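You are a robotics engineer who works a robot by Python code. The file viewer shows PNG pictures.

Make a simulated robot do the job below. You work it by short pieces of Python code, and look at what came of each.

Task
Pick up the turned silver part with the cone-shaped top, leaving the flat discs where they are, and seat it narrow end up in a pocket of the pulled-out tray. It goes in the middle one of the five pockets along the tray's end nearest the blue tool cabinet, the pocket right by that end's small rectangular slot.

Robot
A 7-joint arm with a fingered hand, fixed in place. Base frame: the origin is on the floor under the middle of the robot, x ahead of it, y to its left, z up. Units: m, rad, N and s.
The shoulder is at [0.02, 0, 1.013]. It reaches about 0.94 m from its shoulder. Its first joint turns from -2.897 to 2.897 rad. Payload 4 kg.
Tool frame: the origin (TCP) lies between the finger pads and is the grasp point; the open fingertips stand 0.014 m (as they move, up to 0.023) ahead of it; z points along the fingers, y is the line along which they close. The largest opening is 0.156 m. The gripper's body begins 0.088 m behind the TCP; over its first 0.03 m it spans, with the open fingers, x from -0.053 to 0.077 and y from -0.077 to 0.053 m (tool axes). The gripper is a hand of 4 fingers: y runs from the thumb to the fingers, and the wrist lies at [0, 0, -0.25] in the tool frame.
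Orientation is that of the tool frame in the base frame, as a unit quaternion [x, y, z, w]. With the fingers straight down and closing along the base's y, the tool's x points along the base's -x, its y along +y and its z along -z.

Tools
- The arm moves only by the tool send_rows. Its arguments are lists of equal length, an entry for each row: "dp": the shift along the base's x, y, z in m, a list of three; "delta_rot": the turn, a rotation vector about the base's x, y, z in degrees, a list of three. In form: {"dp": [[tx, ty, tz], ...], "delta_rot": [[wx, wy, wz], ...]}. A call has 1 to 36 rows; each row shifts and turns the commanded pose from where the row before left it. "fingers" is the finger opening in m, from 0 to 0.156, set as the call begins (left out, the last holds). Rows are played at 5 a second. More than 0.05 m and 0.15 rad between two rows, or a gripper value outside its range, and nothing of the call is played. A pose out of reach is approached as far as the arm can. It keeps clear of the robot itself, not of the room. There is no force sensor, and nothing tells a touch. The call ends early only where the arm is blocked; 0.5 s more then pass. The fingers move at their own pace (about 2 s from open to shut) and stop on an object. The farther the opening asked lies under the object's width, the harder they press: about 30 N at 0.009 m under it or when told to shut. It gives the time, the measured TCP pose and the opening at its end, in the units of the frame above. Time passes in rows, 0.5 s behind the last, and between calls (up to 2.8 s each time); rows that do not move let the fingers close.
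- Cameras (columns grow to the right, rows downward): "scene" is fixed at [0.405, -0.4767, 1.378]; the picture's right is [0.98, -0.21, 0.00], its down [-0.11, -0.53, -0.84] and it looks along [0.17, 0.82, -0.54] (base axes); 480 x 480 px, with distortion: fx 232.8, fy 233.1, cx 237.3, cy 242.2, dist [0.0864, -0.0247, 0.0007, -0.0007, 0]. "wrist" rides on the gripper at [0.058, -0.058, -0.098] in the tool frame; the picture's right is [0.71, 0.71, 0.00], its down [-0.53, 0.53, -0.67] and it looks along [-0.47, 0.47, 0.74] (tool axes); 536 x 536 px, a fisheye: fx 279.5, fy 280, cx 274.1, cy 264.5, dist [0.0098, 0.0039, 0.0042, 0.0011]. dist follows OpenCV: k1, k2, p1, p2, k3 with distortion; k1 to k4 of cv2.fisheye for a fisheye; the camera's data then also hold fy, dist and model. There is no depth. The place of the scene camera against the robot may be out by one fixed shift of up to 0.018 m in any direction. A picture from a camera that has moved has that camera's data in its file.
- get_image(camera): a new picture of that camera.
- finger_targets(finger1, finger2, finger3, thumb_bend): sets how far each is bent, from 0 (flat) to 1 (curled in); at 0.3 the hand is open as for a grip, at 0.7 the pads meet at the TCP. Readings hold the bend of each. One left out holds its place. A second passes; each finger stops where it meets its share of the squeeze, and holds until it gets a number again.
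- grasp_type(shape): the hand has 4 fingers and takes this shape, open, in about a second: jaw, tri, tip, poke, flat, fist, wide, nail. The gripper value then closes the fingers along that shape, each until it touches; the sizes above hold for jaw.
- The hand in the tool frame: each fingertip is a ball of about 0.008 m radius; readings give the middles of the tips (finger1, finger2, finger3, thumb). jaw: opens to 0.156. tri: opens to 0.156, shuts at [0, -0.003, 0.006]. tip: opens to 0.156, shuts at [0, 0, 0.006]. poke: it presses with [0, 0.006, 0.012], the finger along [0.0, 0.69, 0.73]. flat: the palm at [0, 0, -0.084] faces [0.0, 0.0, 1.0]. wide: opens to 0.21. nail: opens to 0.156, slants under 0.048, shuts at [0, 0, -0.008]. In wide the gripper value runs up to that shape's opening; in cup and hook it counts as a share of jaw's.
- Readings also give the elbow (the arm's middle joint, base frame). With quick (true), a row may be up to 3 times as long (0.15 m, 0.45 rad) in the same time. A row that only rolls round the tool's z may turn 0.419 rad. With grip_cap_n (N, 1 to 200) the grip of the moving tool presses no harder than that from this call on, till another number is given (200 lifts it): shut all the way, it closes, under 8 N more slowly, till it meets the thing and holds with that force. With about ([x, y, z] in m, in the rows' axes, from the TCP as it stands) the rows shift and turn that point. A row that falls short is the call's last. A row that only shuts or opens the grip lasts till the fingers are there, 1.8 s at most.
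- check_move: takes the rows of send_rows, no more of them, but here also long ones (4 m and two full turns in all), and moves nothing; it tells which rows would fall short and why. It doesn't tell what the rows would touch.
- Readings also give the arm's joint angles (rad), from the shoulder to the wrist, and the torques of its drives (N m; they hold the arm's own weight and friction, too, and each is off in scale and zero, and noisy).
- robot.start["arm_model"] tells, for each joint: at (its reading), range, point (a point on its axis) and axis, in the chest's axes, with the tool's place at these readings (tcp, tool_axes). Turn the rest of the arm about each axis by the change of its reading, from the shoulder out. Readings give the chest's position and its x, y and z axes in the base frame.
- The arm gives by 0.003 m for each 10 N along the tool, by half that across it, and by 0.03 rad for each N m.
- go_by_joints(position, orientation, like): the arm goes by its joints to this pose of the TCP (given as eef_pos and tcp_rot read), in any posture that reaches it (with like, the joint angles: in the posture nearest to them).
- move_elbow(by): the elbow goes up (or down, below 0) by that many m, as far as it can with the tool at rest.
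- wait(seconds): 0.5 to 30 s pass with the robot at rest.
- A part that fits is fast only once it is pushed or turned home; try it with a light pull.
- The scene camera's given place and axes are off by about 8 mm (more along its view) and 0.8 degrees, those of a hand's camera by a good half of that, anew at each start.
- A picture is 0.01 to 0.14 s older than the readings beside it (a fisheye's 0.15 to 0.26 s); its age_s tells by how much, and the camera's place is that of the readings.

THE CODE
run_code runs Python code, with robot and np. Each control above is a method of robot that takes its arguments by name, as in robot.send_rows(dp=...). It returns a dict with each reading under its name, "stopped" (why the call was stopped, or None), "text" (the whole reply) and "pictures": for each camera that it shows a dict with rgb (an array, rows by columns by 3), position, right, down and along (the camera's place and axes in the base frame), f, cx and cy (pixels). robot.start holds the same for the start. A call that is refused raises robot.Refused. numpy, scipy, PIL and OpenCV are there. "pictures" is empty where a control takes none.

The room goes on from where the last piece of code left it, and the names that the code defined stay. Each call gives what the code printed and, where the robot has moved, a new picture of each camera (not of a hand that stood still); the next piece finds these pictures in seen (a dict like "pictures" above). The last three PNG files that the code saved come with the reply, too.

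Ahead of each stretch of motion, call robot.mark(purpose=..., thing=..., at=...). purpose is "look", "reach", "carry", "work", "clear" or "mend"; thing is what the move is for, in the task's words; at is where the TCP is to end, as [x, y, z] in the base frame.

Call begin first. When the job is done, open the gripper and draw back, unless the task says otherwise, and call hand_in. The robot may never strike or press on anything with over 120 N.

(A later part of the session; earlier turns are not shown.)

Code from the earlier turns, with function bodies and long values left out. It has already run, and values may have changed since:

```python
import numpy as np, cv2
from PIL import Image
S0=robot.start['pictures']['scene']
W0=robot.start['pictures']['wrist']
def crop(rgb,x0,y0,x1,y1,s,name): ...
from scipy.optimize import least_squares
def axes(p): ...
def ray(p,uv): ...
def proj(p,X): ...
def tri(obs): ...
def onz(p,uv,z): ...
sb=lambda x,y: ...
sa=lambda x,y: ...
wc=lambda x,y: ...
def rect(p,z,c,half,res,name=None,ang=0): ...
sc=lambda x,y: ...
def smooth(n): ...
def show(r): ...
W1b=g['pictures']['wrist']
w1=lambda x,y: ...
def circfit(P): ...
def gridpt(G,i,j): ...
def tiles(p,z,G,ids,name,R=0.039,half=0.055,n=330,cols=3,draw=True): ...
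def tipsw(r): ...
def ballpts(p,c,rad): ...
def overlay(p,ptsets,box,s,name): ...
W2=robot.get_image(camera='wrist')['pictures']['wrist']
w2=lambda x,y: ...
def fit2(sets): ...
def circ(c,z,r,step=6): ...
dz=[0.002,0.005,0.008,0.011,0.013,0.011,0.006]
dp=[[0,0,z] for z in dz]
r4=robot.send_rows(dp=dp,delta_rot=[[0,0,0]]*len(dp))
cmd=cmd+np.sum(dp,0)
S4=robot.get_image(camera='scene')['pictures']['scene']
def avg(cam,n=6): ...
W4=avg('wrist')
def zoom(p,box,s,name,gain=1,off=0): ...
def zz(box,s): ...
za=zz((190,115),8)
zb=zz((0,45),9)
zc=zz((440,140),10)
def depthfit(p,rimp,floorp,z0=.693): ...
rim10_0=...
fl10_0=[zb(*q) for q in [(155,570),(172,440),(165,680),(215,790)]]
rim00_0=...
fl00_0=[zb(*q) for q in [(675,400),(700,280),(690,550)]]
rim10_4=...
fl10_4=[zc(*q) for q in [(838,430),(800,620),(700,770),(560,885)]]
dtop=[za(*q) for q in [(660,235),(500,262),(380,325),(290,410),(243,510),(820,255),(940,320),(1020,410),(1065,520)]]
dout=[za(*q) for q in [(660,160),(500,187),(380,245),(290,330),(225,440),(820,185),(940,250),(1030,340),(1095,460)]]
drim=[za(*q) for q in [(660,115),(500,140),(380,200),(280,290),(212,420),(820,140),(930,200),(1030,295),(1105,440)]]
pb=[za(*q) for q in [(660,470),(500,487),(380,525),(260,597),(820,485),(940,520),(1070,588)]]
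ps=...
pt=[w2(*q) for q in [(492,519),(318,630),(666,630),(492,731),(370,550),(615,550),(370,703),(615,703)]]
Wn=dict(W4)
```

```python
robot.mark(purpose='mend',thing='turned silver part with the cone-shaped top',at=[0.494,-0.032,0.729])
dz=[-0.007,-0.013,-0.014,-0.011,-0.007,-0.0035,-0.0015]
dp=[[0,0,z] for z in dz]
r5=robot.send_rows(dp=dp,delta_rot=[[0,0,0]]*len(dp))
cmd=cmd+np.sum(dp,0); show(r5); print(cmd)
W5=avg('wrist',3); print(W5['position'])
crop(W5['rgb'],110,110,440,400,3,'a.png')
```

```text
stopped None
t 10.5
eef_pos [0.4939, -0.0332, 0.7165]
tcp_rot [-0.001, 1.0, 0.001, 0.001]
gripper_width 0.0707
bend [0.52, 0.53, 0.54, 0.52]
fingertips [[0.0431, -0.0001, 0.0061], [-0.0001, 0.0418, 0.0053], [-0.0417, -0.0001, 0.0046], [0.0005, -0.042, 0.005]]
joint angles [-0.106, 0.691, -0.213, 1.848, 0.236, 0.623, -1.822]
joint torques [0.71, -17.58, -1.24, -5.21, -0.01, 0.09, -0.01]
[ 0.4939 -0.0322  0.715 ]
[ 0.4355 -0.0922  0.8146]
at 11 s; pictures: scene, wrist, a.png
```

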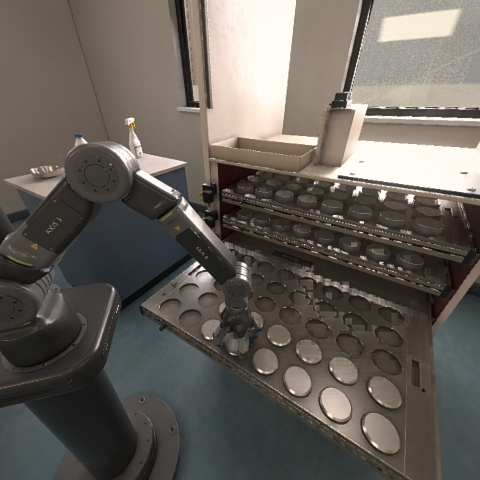

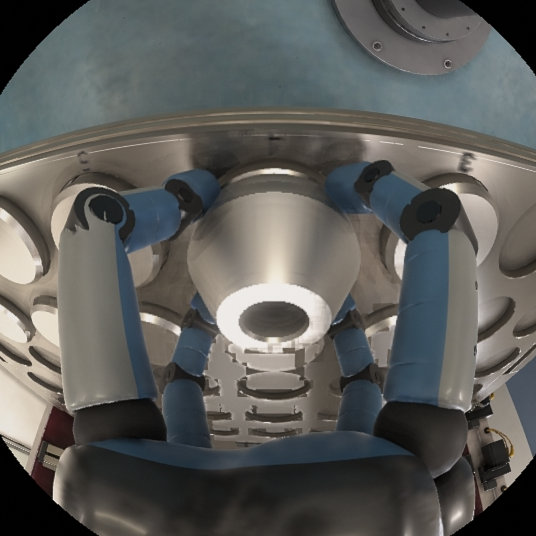

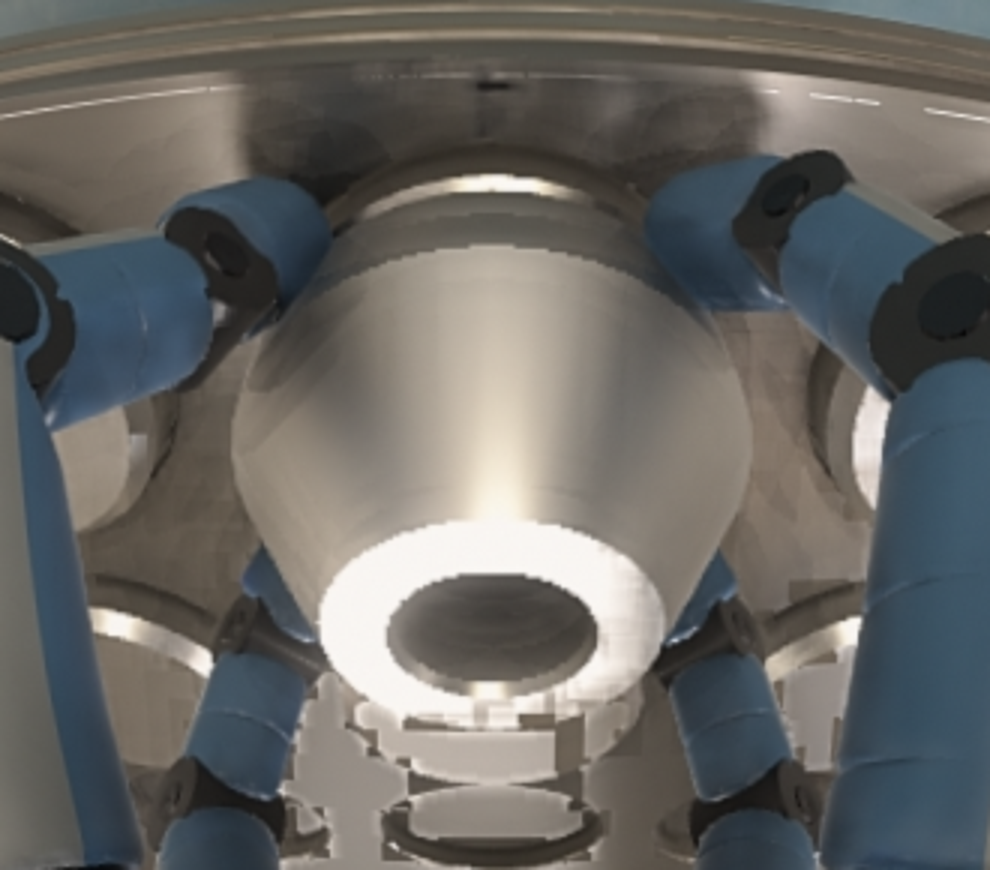

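```python
dp=[[0,0,0],[0,0,0],[0,0,0.007],[0,0,0.007]]
r6=robot.send_rows(dp=dp,delta_rot=[[0,0,0]]*len(dp),fingers=0.084)
cmd=cmd+np.sum(dp,0); show(r6); print(cmd)
W6=avg('wrist',3); print(W6['position'])
overlay(W6,[],(110,110,440,400),3,'a.png')
def toolcam(p):
    q=dict(p); q['position']=np.array([-.058,-.058,.098]); 
    for k in('right','down','along'): q[k]=W4[k]
    return q
overlay(W6,[ballpts(toolcam(W6),c*np.array([-1,1,-1]),.008) for c in np.array(r6['fingertips'])]+[np.vstack([proj(toolcam(W6),circ((-.0002,-.0008),z,r)) for z,r in((.012-.014,.037),(.0395-.014,.021))])],(150,120,400,360),5,'a.png')
```

```text
stopped None
t 12.6
eef_pos [0.4932, -0.033, 0.7286]
tcp_rot [-0.001, 1.0, 0.001, 0.0]
gripper_width 0.0837
bend [0.49, 0.49, 0.48, 0.49]
fingertips [[0.05, 0.0001, 0.0056], [0.0, 0.0493, 0.0062], [-0.0492, 0.0001, 0.0068], [0.0006, -0.0502, 0.0069]]
joint angles [-0.112, 0.665, -0.218, 1.85, 0.225, 0.648, -1.813]
joint torques [-0.47, -17.63, -1.65, -5.07, -0.02, 0.13, 0.03]
[ 0.4939 -0.0322  0.729 ]
[ 0.4355 -0.093   0.8274]
at 13 s; pictures: scene, wrist, a.png
```

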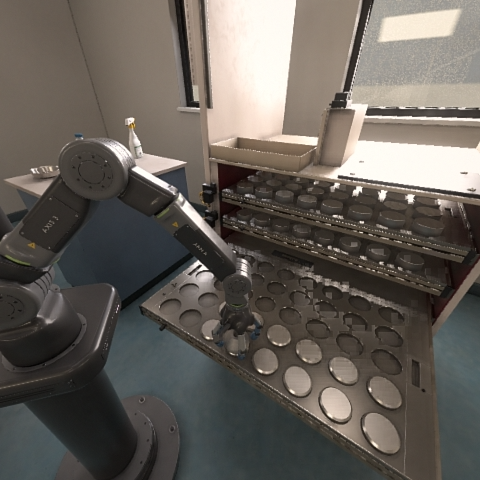

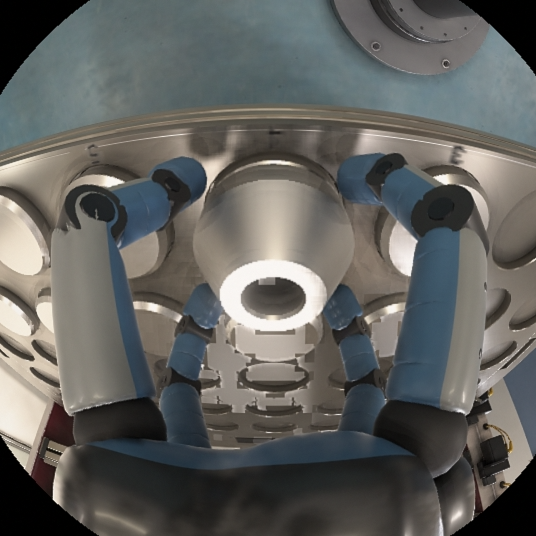

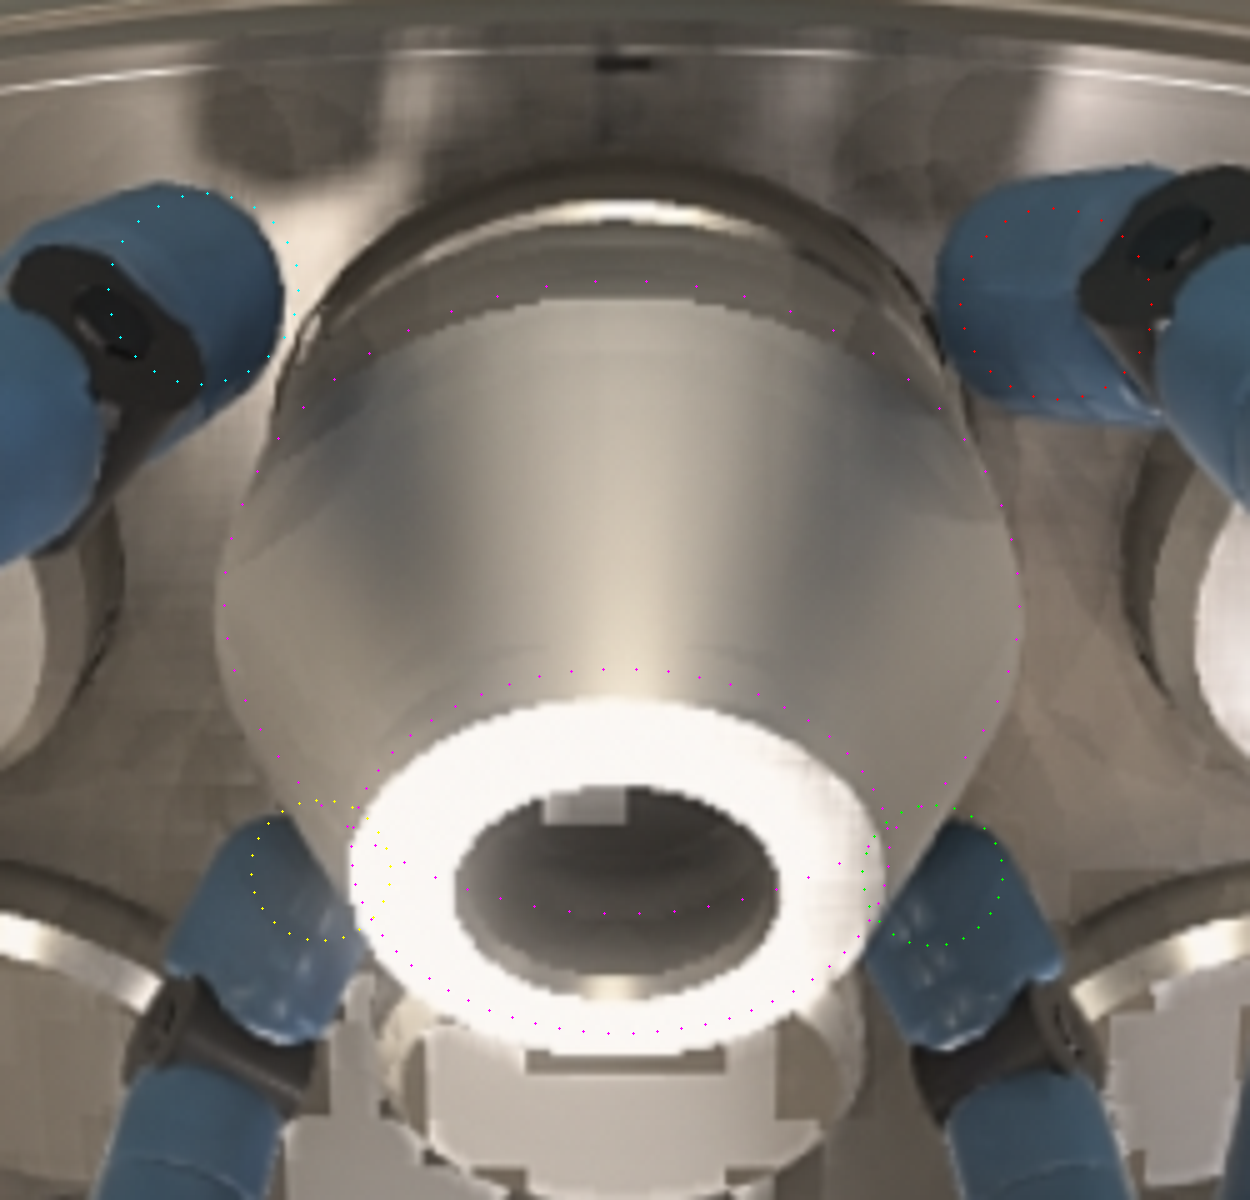

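```python
z6=zz((150,120),5)
ps6=[z6(*q) for q in [(620,298),(480,313),(360,365),(760,313),(880,365),(215,610),(1024,615),(232,515),(1005,515)]]
pt6=[z6(*q) for q in [(620,697),(349,875),(887,875),(620,1055),(430,745),(805,745),(430,1005),(805,1005)]]
for nm,P,zs in (('shoulder',ps6,(-.003,0,.002)),('top',pt6,(.025,.027,.029))):
    for z in zs:
        c,r,e=circfit(onz(toolcam(W6),P,z)); print(nm,z,c.round(4),round(r,4),round(e,5))
dp=[[0,0,0.001],[0,0,0],[0,0,0]]
r7=robot.send_rows(dp=dp,delta_rot=[[0,0,0]]*len(dp),fingers=0.058)
cmd=cmd+np.sum(dp,0); show(r7); print(cmd)
W7=avg('wrist',3); print(W7['position'])
overlay(W7,[np.vstack([proj(toolcam(W7),circ((-.0002,-.0008),z,r)) for z,r in((.012-.013,.037),(.0395-.013,.021))])],(150,120,400,360),5,'a.png')
```

```text
shoulder -0.003 [0.0021 0.0013] 0.0386 0.00019
shoulder 0 [ 0.0003 -0.0005] 0.0374 0.00019
shoulder 0.002 [-0.0008 -0.0017] 0.0366 0.00018
top 0.025 [0.0025 0.0016] 0.0216 9e-05
top 0.027 [ 0.0008 -0.    ] 0.021 9e-05
top 0.029 [-0.0008 -0.0017] 0.0205 8e-05
stopped None
t 14.3
eef_pos [0.4941, -0.0333, 0.7304]
tcp_rot [-0.001, 1.0, 0.001, 0.0]
gripper_width 0.0693
bend [0.52, 0.52, 0.53, 0.52]
fingertips [[0.0427, 0.0004, 0.0063], [0.0004, 0.0428, 0.0059], [-0.0419, 0.0003, 0.0063], [0.0002, -0.0405, 0.0047]]
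joint angles [-0.112, 0.663, -0.218, 1.85, 0.225, 0.649, -1.813]
joint torques [0.07, -20.14, -1.67, -6.14, -0.05, 0.12, 0.05]
[ 0.4939 -0.0322  0.73  ]
[ 0.4344 -0.0926  0.8277]
at 14 s; pictures: scene, wrist, a.png
```

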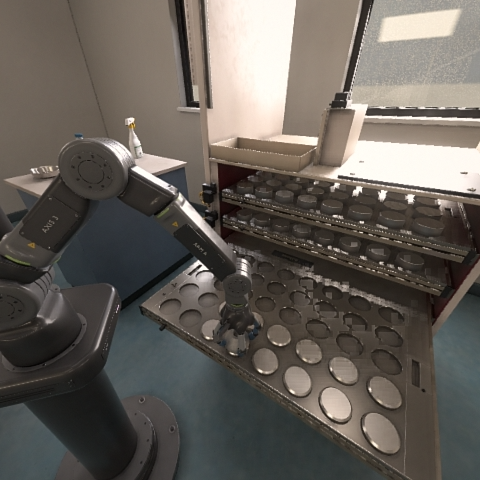

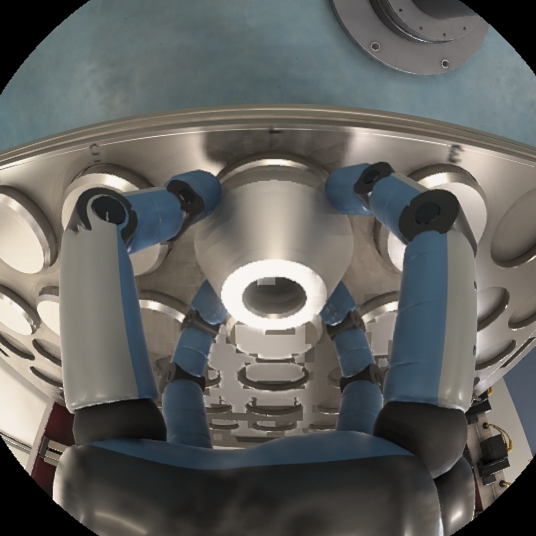

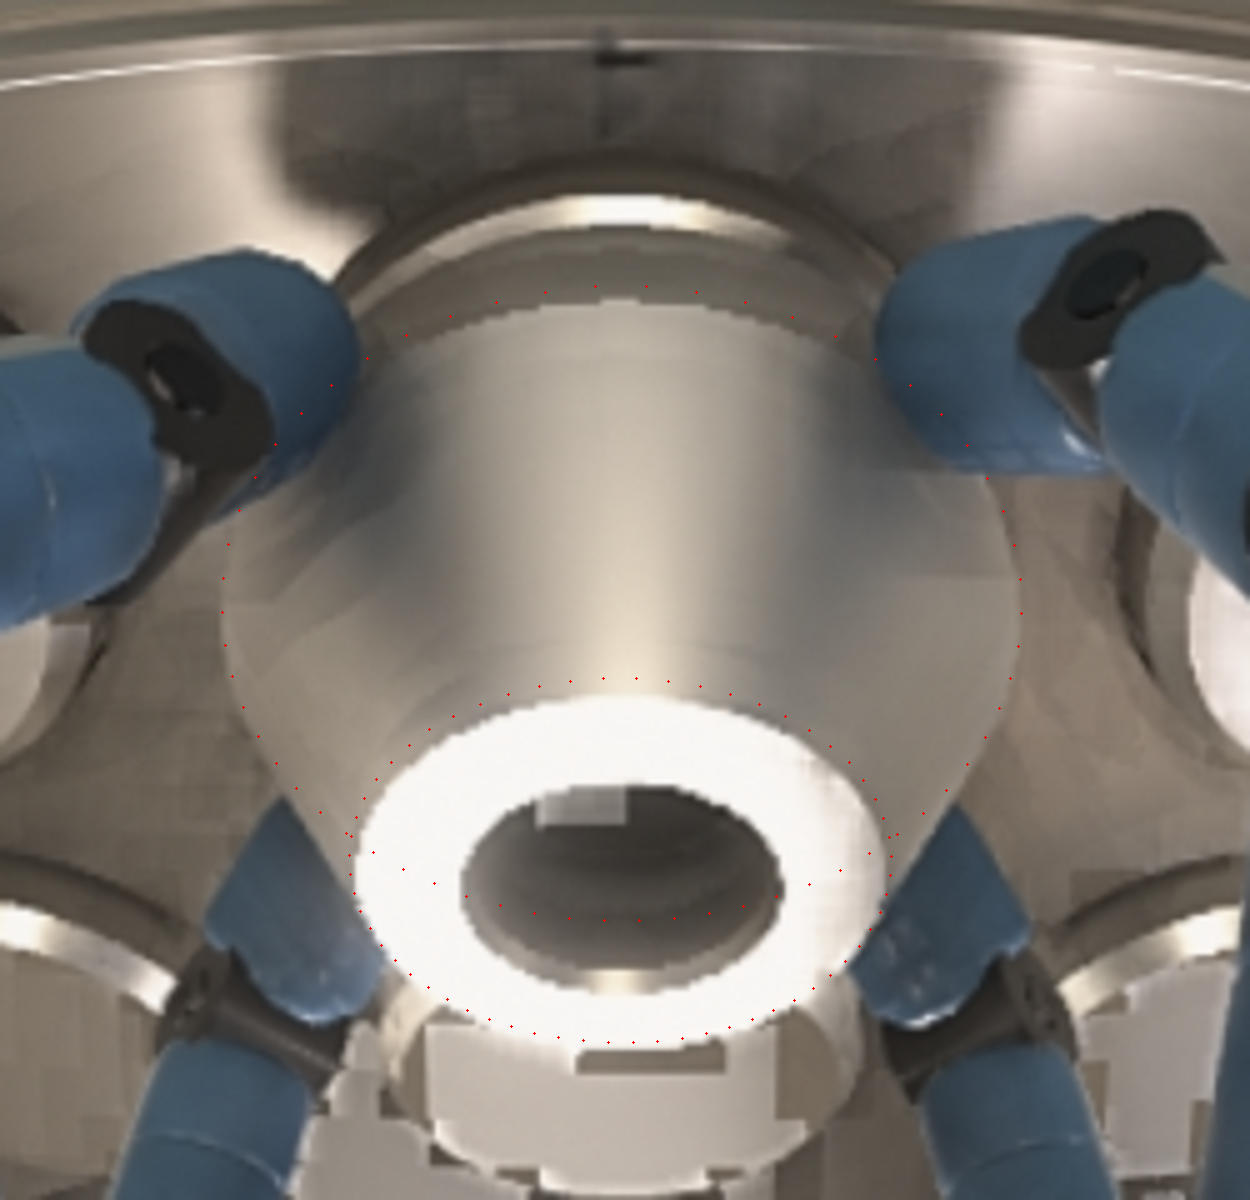

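```python
u=np.array([1,-1,0])/2**.5; v=np.array([1,1,0])/2**.5
T0=np.array([0.4275,0.3175,0.693])
for nm,px in (('tray2',(222,222)),('tray3',(222,195)),('post',(215,235)),('sensor',(207,243)),('top',(209,150))):
    d=ray(S0,px)[0]; o=S0['position']; t=((T0-o)@u-0.105)/(d@u); X=o+t*d; print(nm,X.round(3),'v from target',((X-T0)@v).round(3))
print(tri([(S0,(206,243)),(W0,(281,283))]))
goal=np.array([0.4260,0.3176,0.738])
n=20; t=np.linspace(0,1,n+1)
ss=lambda x:(lambda y:y*y*(3-2*y))(np.clip(x,0,1))
s=ss((t-0.12)/0.80); 
z=cmd[2]+(0.778-cmd[2])*ss(t/0.3)+(goal[2]-0.778)*ss((t-0.65)/0.35)
P=np.c_[cmd[0]+s*(goal[0]-cmd[0]),cmd[1]+s*(goal[1]-cmd[1]),z]
dp=np.diff(P,axis=0).tolist(); print(P.round(4)); print(np.linalg.norm(dp,axis=1).max())
print(robot.check_move(dp=dp,delta_rot=[[0,0,0]]*len(dp))['text'])
```

```text
tray2 [0.548 0.586 0.808] v from target 0.275
tray3 [0.554 0.593 0.951] v from target 0.284
post [0.503 0.542 0.761] v from target 0.212
sensor [0.457 0.496 0.748] v from target 0.147
top [0.501 0.539 1.168] v from target 0.209
(array([0.42935151, 0.57950441, 0.64401272]), [np.float64(0.05075243482919411), np.float64(0.05075243482919408)])
[[ 0.4939 -0.0322  0.73  ]
 [ 0.4939 -0.0322  0.7336]
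 [ 0.4939 -0.0322  0.7424]
 [ 0.4936 -0.0308  0.754 ]
 [ 0.492  -0.0224  0.7656]
 [ 0.4891 -0.0075  0.7744]
 [ 0.4851  0.013   0.778 ]
 [ 0.4803  0.0379  0.778 ]
 [ 0.4748  0.0664  0.778 ]
 [ 0.4688  0.0973  0.778 ]
 [ 0.4625  0.1296  0.778 ]
 [ 0.4561  0.1623  0.778 ]
 [ 0.4499  0.1945  0.778 ]
 [ 0.444   0.225   0.778 ]
 [ 0.4386  0.2528  0.7758]
 [ 0.4339  0.2769  0.7701]
 [ 0.4301  0.2963  0.7623]
 [ 0.4275  0.31    0.7537]
 [ 0.4261  0.317   0.7459]
 [ 0.426   0.3176  0.7402]
 [ 0.426   0.3176  0.738 ]]
0.03335713921051736
every row is in reach
fingertips at the last pose, as now bent (base frame): [[0.383, 0.317, 0.733], [0.426, 0.36, 0.733], [0.468, 0.317, 0.733], [0.426, 0.276, 0.734]]
at 14 s; pictures: scene, wrist
```

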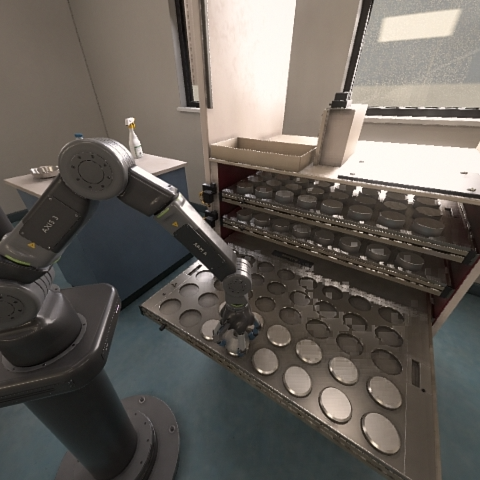

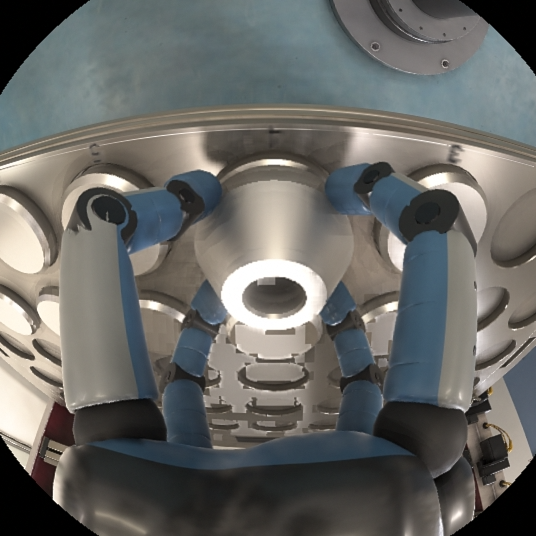

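```python
robot.mark(purpose='carry',thing='turned silver part with the cone-shaped top',at=[0.426,0.3176,0.709])
goal=np.array([0.4260,0.3176,0.730])
z=cmd[2]+(0.775-cmd[2])*ss(t/0.3)+(goal[2]-0.775)*ss((t-0.62)/0.38)
P=np.c_[cmd[0]+s*(goal[0]-cmd[0]),cmd[1]+s*(goal[1]-cmd[1]),z]
dp=np.diff(P,axis=0).tolist()
r8=robot.send_rows(dp=dp,delta_rot=[[0,0,0]]*len(dp))
cmd=cmd+np.sum(dp,0); show(r8); print(cmd)
W8=avg('wrist',6); print({k:v for k,v in W8.items() if k!='rgb'})
S8=avg('scene',6)
overlay(W8,[np.vstack([proj(toolcam(W8),circ((-.0002,-.0008),z,r)) for z,r in((.012-.013,.037),(.0395-.013,.021))])],(150,120,400,360),5,'a.png')
crop(S8['rgb'],160,220,260,320,9,'b.png')
```

```text
stopped None
t 19.2
eef_pos [0.4247, 0.3168, 0.7318]
tcp_rot [-0.001, 1.0, 0.001, 0.0]
gripper_width 0.0578
bend [0.55, 0.55, 0.56, 0.55]
fingertips [[0.0383, 0.0002, 0.0057], [0.0, 0.0366, 0.0061], [-0.0362, -0.0004, 0.0055], [0.0003, -0.0367, 0.0062]]
joint angles [-0.791, 0.738, -0.161, 1.688, 0.162, 0.726, -1.025]
joint torques [0.28, -18.55, -0.86, -5.83, 0.05, -0.03, -0.03]
[0.426  0.3176 0.73  ]
{'position': array([0.3665, 0.2584, 0.8307]), 'right': array([-7.089e-01,  7.053e-01,  5.000e-04]), 'down': array([0.5245, 0.5267, 0.6689]), 'along': array([ 0.4716,  0.4745, -0.7433]), 'f': 279.5, 'cx': 274.1, 'cy': 264.5, 'fy': 280.0, 'dist': array([0.0098, 0.0039, 0.0042, 0.0011]), 'model': 'fisheye', 'age_s': 0.194}
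at 19 s; pictures: scene, wrist, a.png, b.png
```

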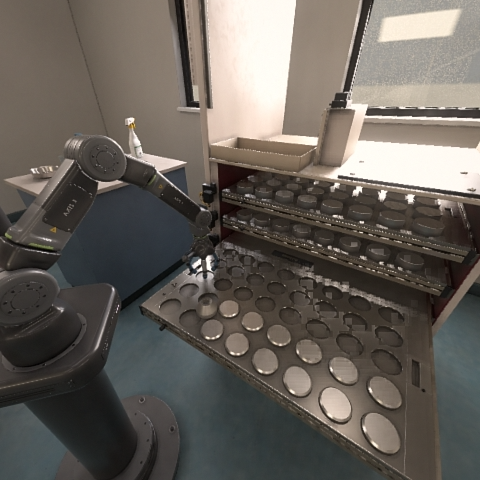

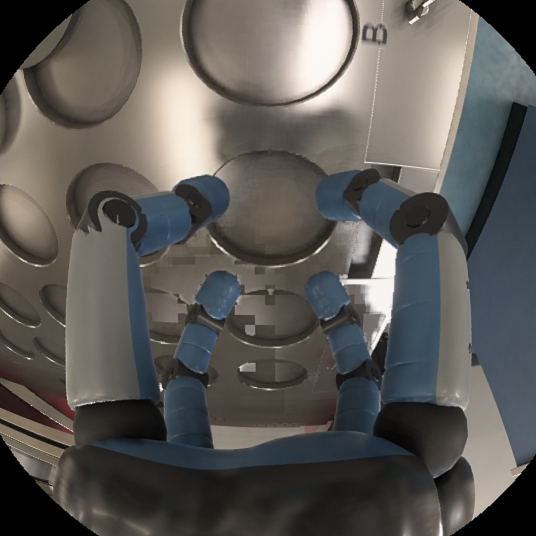

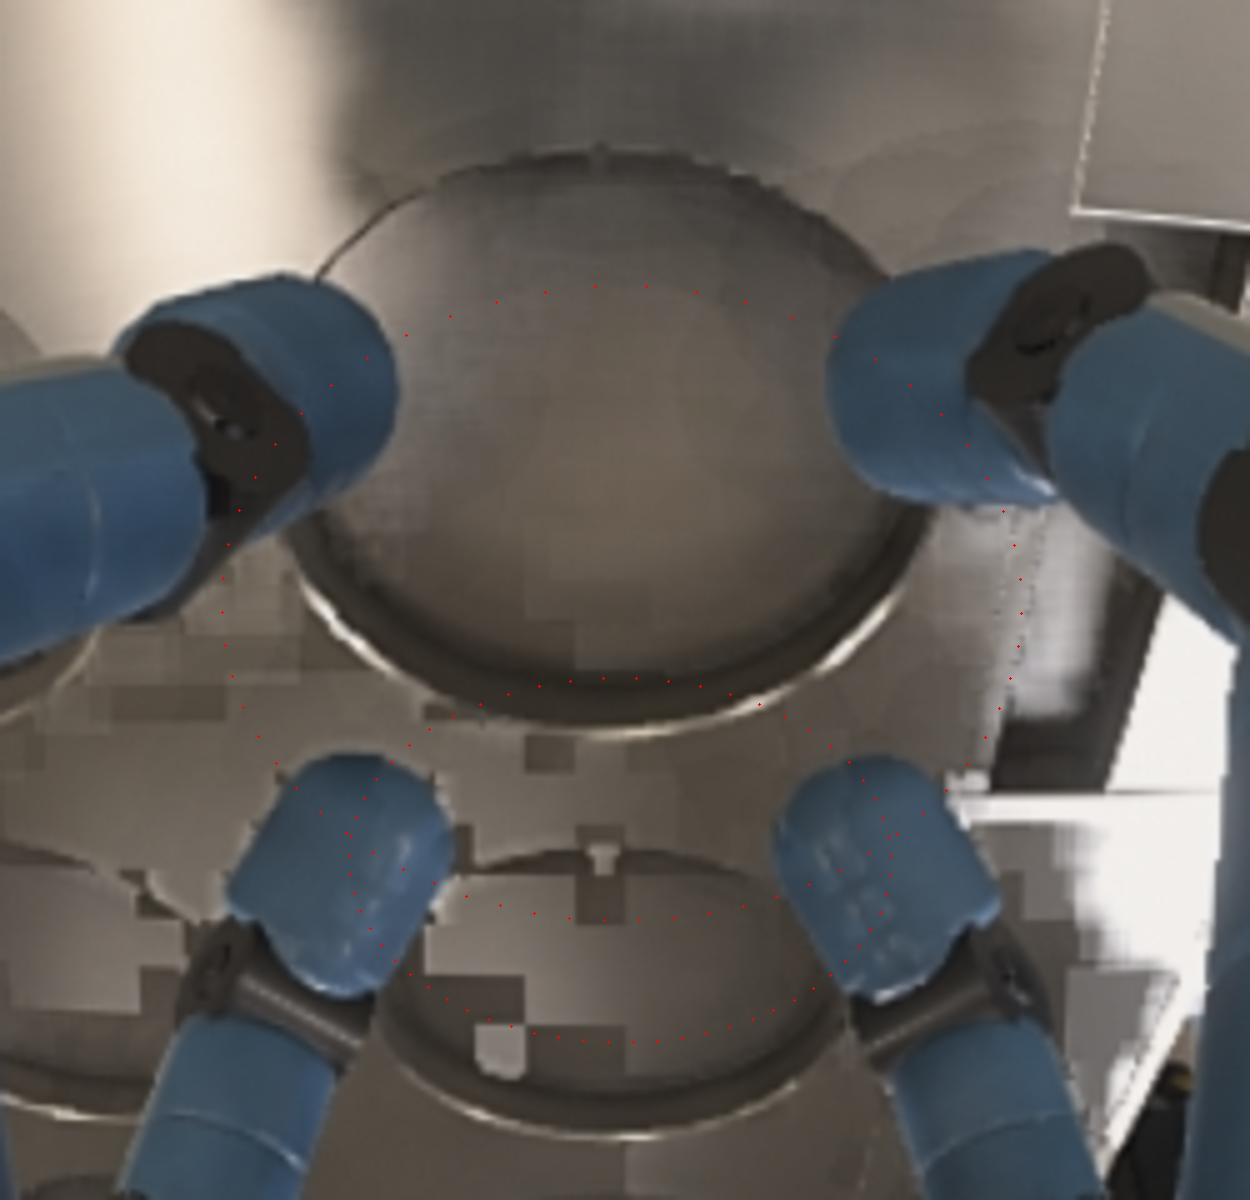

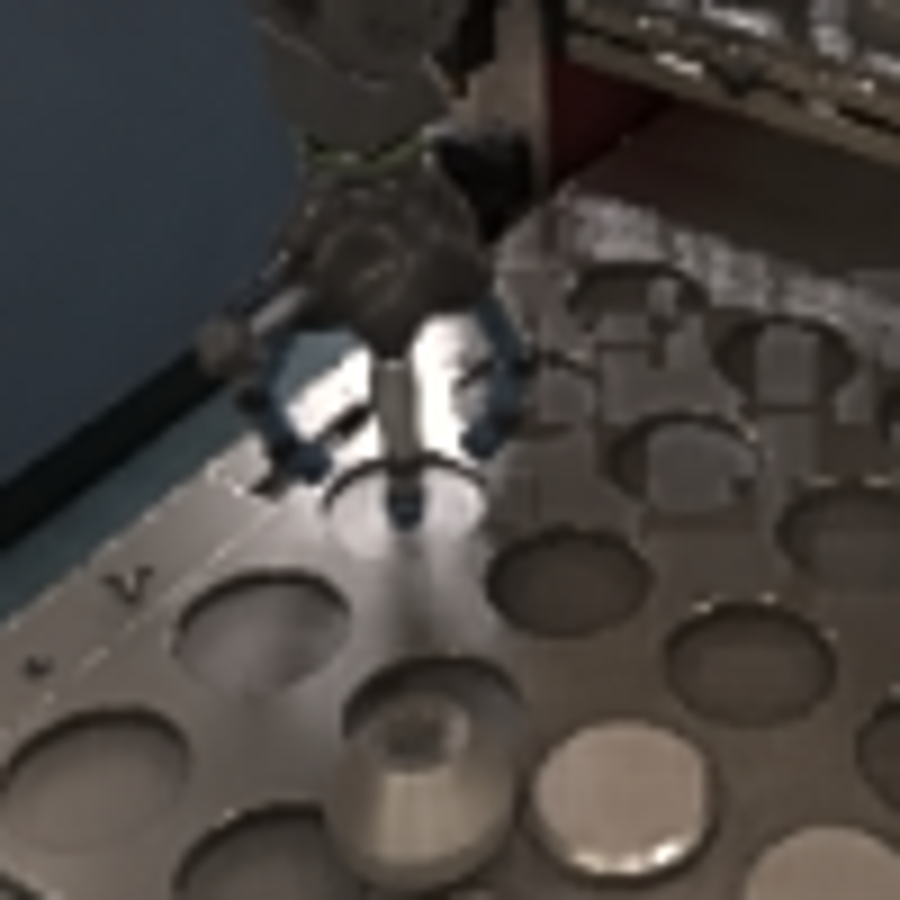

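```python
crop(S8['rgb'],170,275,270,365,11,'a.png')
A=rect(S0,0.694,(0.50,0.08),0.25,0.0008,None,-np.pi/4); B=rect(S8,0.694,(0.50,0.08),0.25,0.0008,None,-np.pi/4)
Image.fromarray(np.hstack([A,B])).save('b.png')
zoom(W8,(0,0,200,160),6,'c.png',1.3,20)
```

```text
at 19 s; pictures: a.png, b.png, c.png
```

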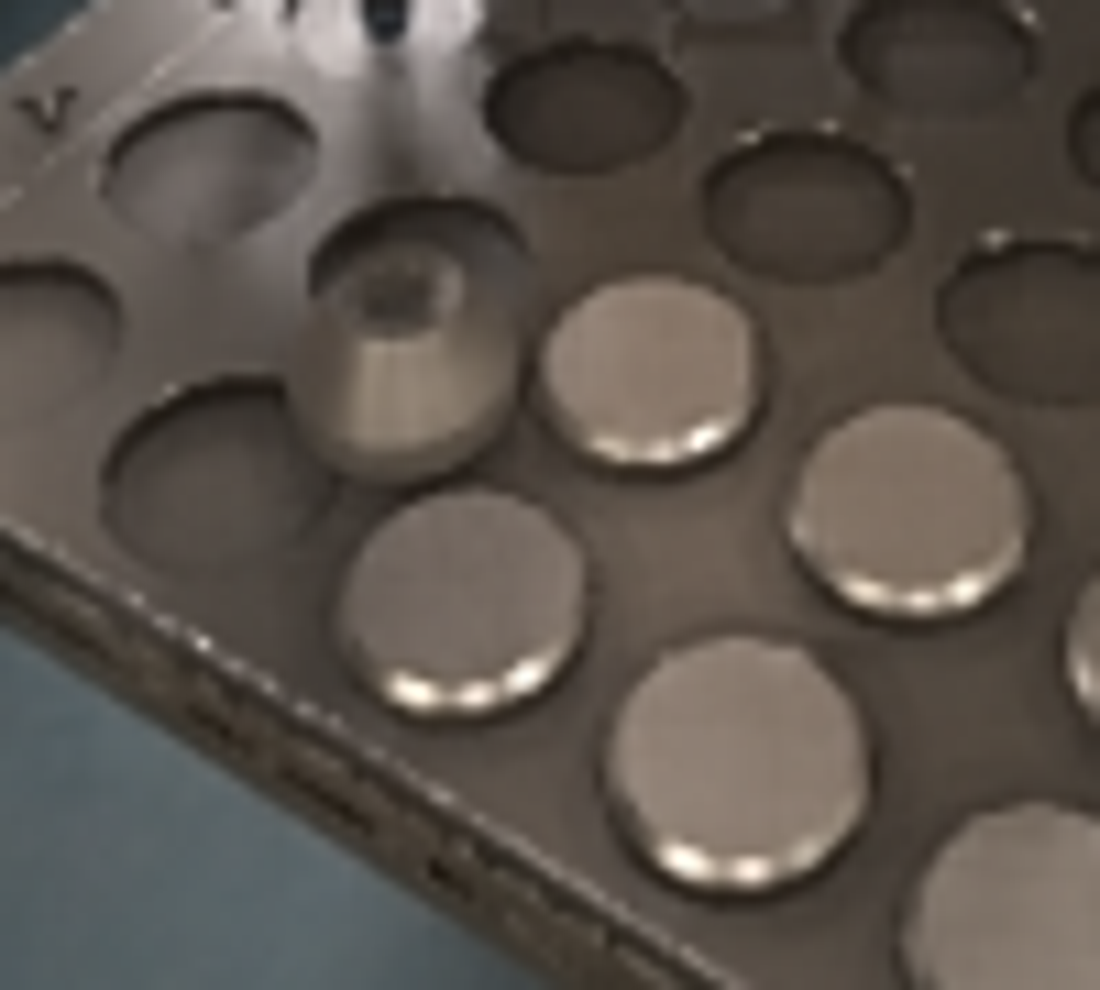

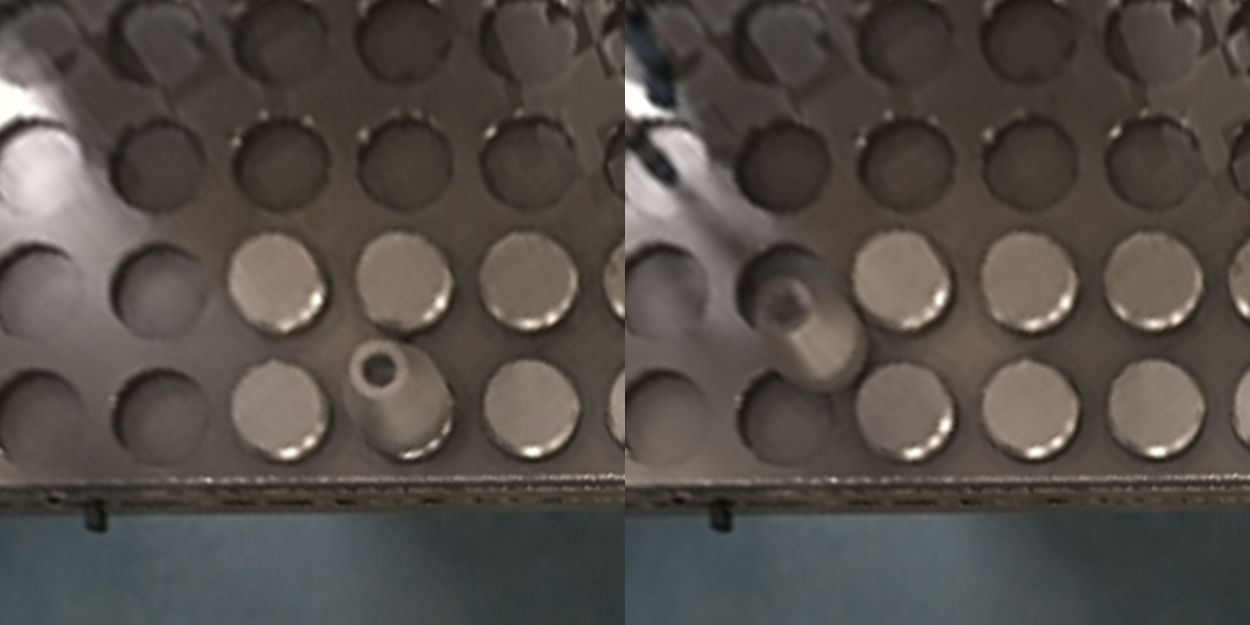

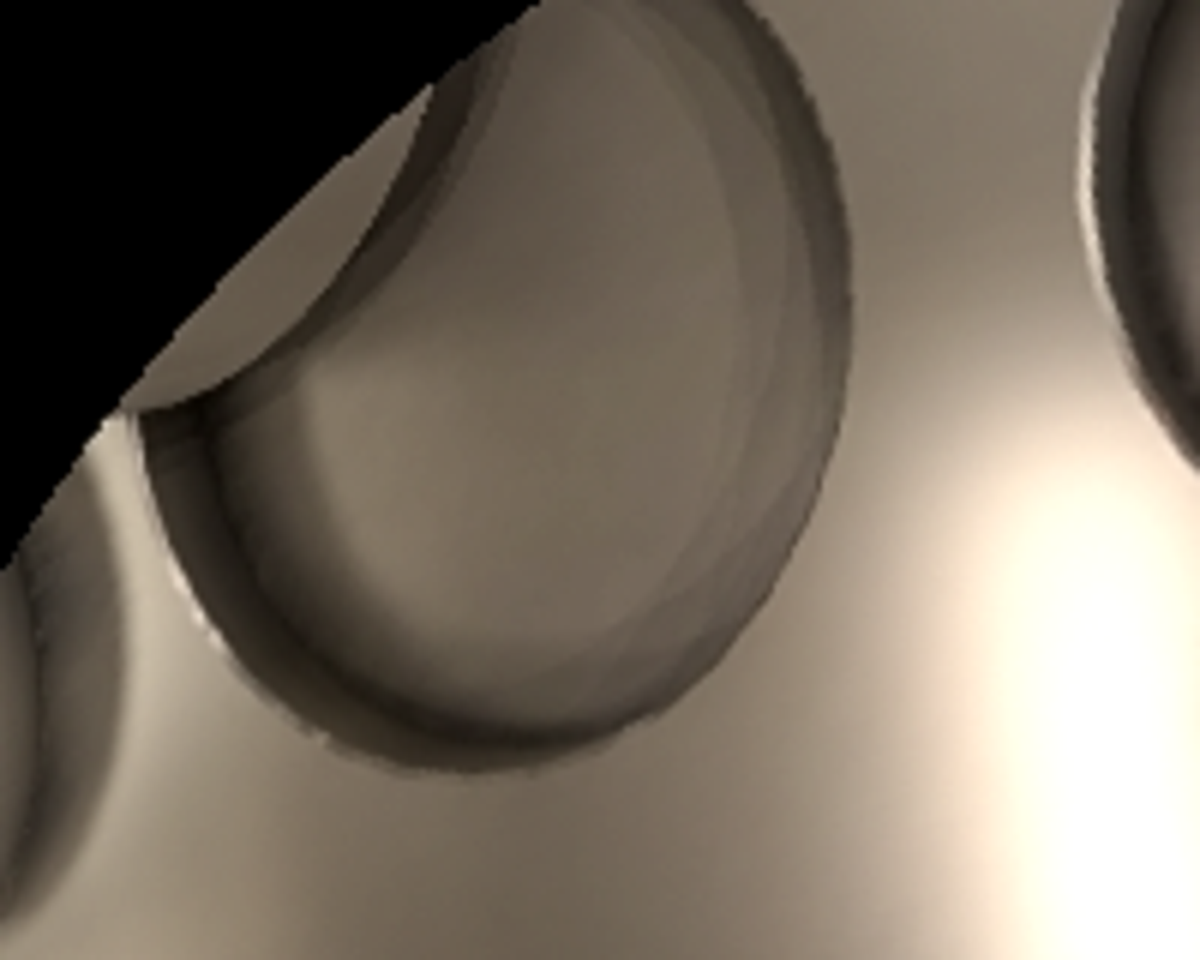

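```python
from scipy.ndimage import map_coordinates, gaussian_filter
def bluemask(p):
    im=p['rgb'].astype(float); return (im[...,2]-im[...,0])/(im.sum(2)+30)
def tipedges(p,opening,angs=None):
    # silhouette points of the tips, searched outward from the predicted ball middles
    q=toolcam(p); out=[]; m=gaussian_filter(bluemask(p),0.6); R=opening/2+.008
    for k,c in enumerate([(-R,0,-.006),(0,R,-.006),(R,0,-.006),(0,-R,-.006)]):
        c=np.array(c); uv=proj(q,c)[0]; rad=np.linalg.norm(ballpts(q,c,.008)-uv,axis=1).mean()
        # direction of tip end: inward and down
        e=proj(q,c+0.004*(np.array([-c[0],-c[1],0])/R*.7+np.array([0,0,-.7])))[0]-uv; a0=np.arctan2(e[1],e[0])
        for a in a0+np.radians(np.arange(-60,61,15)):
            rr=np.linspace(.5*rad,1.7*rad,60); pts=uv+np.outer(rr,[np.cos(a),np.sin(a)])
            prof=map_coordinates(m,[pts[:,1],pts[:,0]],order=1); g=-np.gradient(prof); i=g.argmax()
            out.append((k,*pts[i],rr[i]/rad,g[i]))
    return np.array(out)
np.set_printoptions(linewidth=200,suppress=True)
E={}
for nm,p,o in (('W1',W1b,.112),('W2',W2,.098),('W6',W6,.084),('W8',W8,.058)):
    E[nm]=tipedges(p,o); print(nm); print(E[nm][:,3].reshape(4,-1).round(2))
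R=.037
overlay(W8,[ballpts(toolcam(W8),np.array(c),.008) for c in [(-R,0,-.006),(0,R,-.006),(R,0,-.006),(0,-R,-.006)]]+[E['W8'][:,1:3]],(150,140,400,380),5,'a.png')
G=np.array([0.2865,0.1762,-np.pi/4,0.0985,0.1])
tiles(W8,.693,G,[(0,1),(1,1),(0,2),(1,2),(2,2),(0,3),(1,3),(2,3),(0,4)],'b.png',R=.0395)
zoom(W2,(180,150,375,300),7,'c.png',1.3,10)
```

```text
W1
[[1.23 1.21 1.23 1.21 1.23 1.21 1.21 1.25 1.25]
 [1.25 1.11 1.07 0.99 0.93 0.83 0.81 0.83 0.93]
 [0.99 0.81 0.78 0.78 0.74 0.72 0.72 0.81 0.87]
 [0.93 0.91 0.85 0.91 0.87 0.95 1.01 1.07 1.19]]
W2
[[1.31 1.31 1.31 1.27 1.27 1.31 1.33 1.33 1.31]
 [1.03 0.6  1.03 0.97 1.39 1.07 1.52 0.64 0.99]
 [1.03 0.85 0.6  0.5  0.5  0.5  0.5  0.5  0.5 ]
 [0.95 0.91 0.85 0.85 0.81 0.89 0.91 0.95 0.99]]
W6
[[1.27 1.21 1.23 1.25 1.27 1.21 1.27 1.31 1.31]
 [0.52 0.5  0.5  0.5  0.5  0.5  0.52 0.81 0.91]
 [0.97 0.5  0.54 0.5  1.25 1.7  0.99 1.19 1.27]
 [0.95 0.91 0.85 0.87 0.87 0.89 0.93 0.99 1.07]]
W8
[[1.21 1.17 1.17 1.15 1.13 1.13 1.17 1.23 1.25]
 [1.25 1.09 1.05 0.97 0.91 0.89 0.87 0.91 0.99]
 [1.05 0.97 0.81 0.76 0.76 0.78 0.76 0.76 0.83]
 [0.97 0.89 0.87 0.83 0.83 0.87 0.89 0.95 1.03]]
at 19 s; pictures: a.png, b.png, c.png
```

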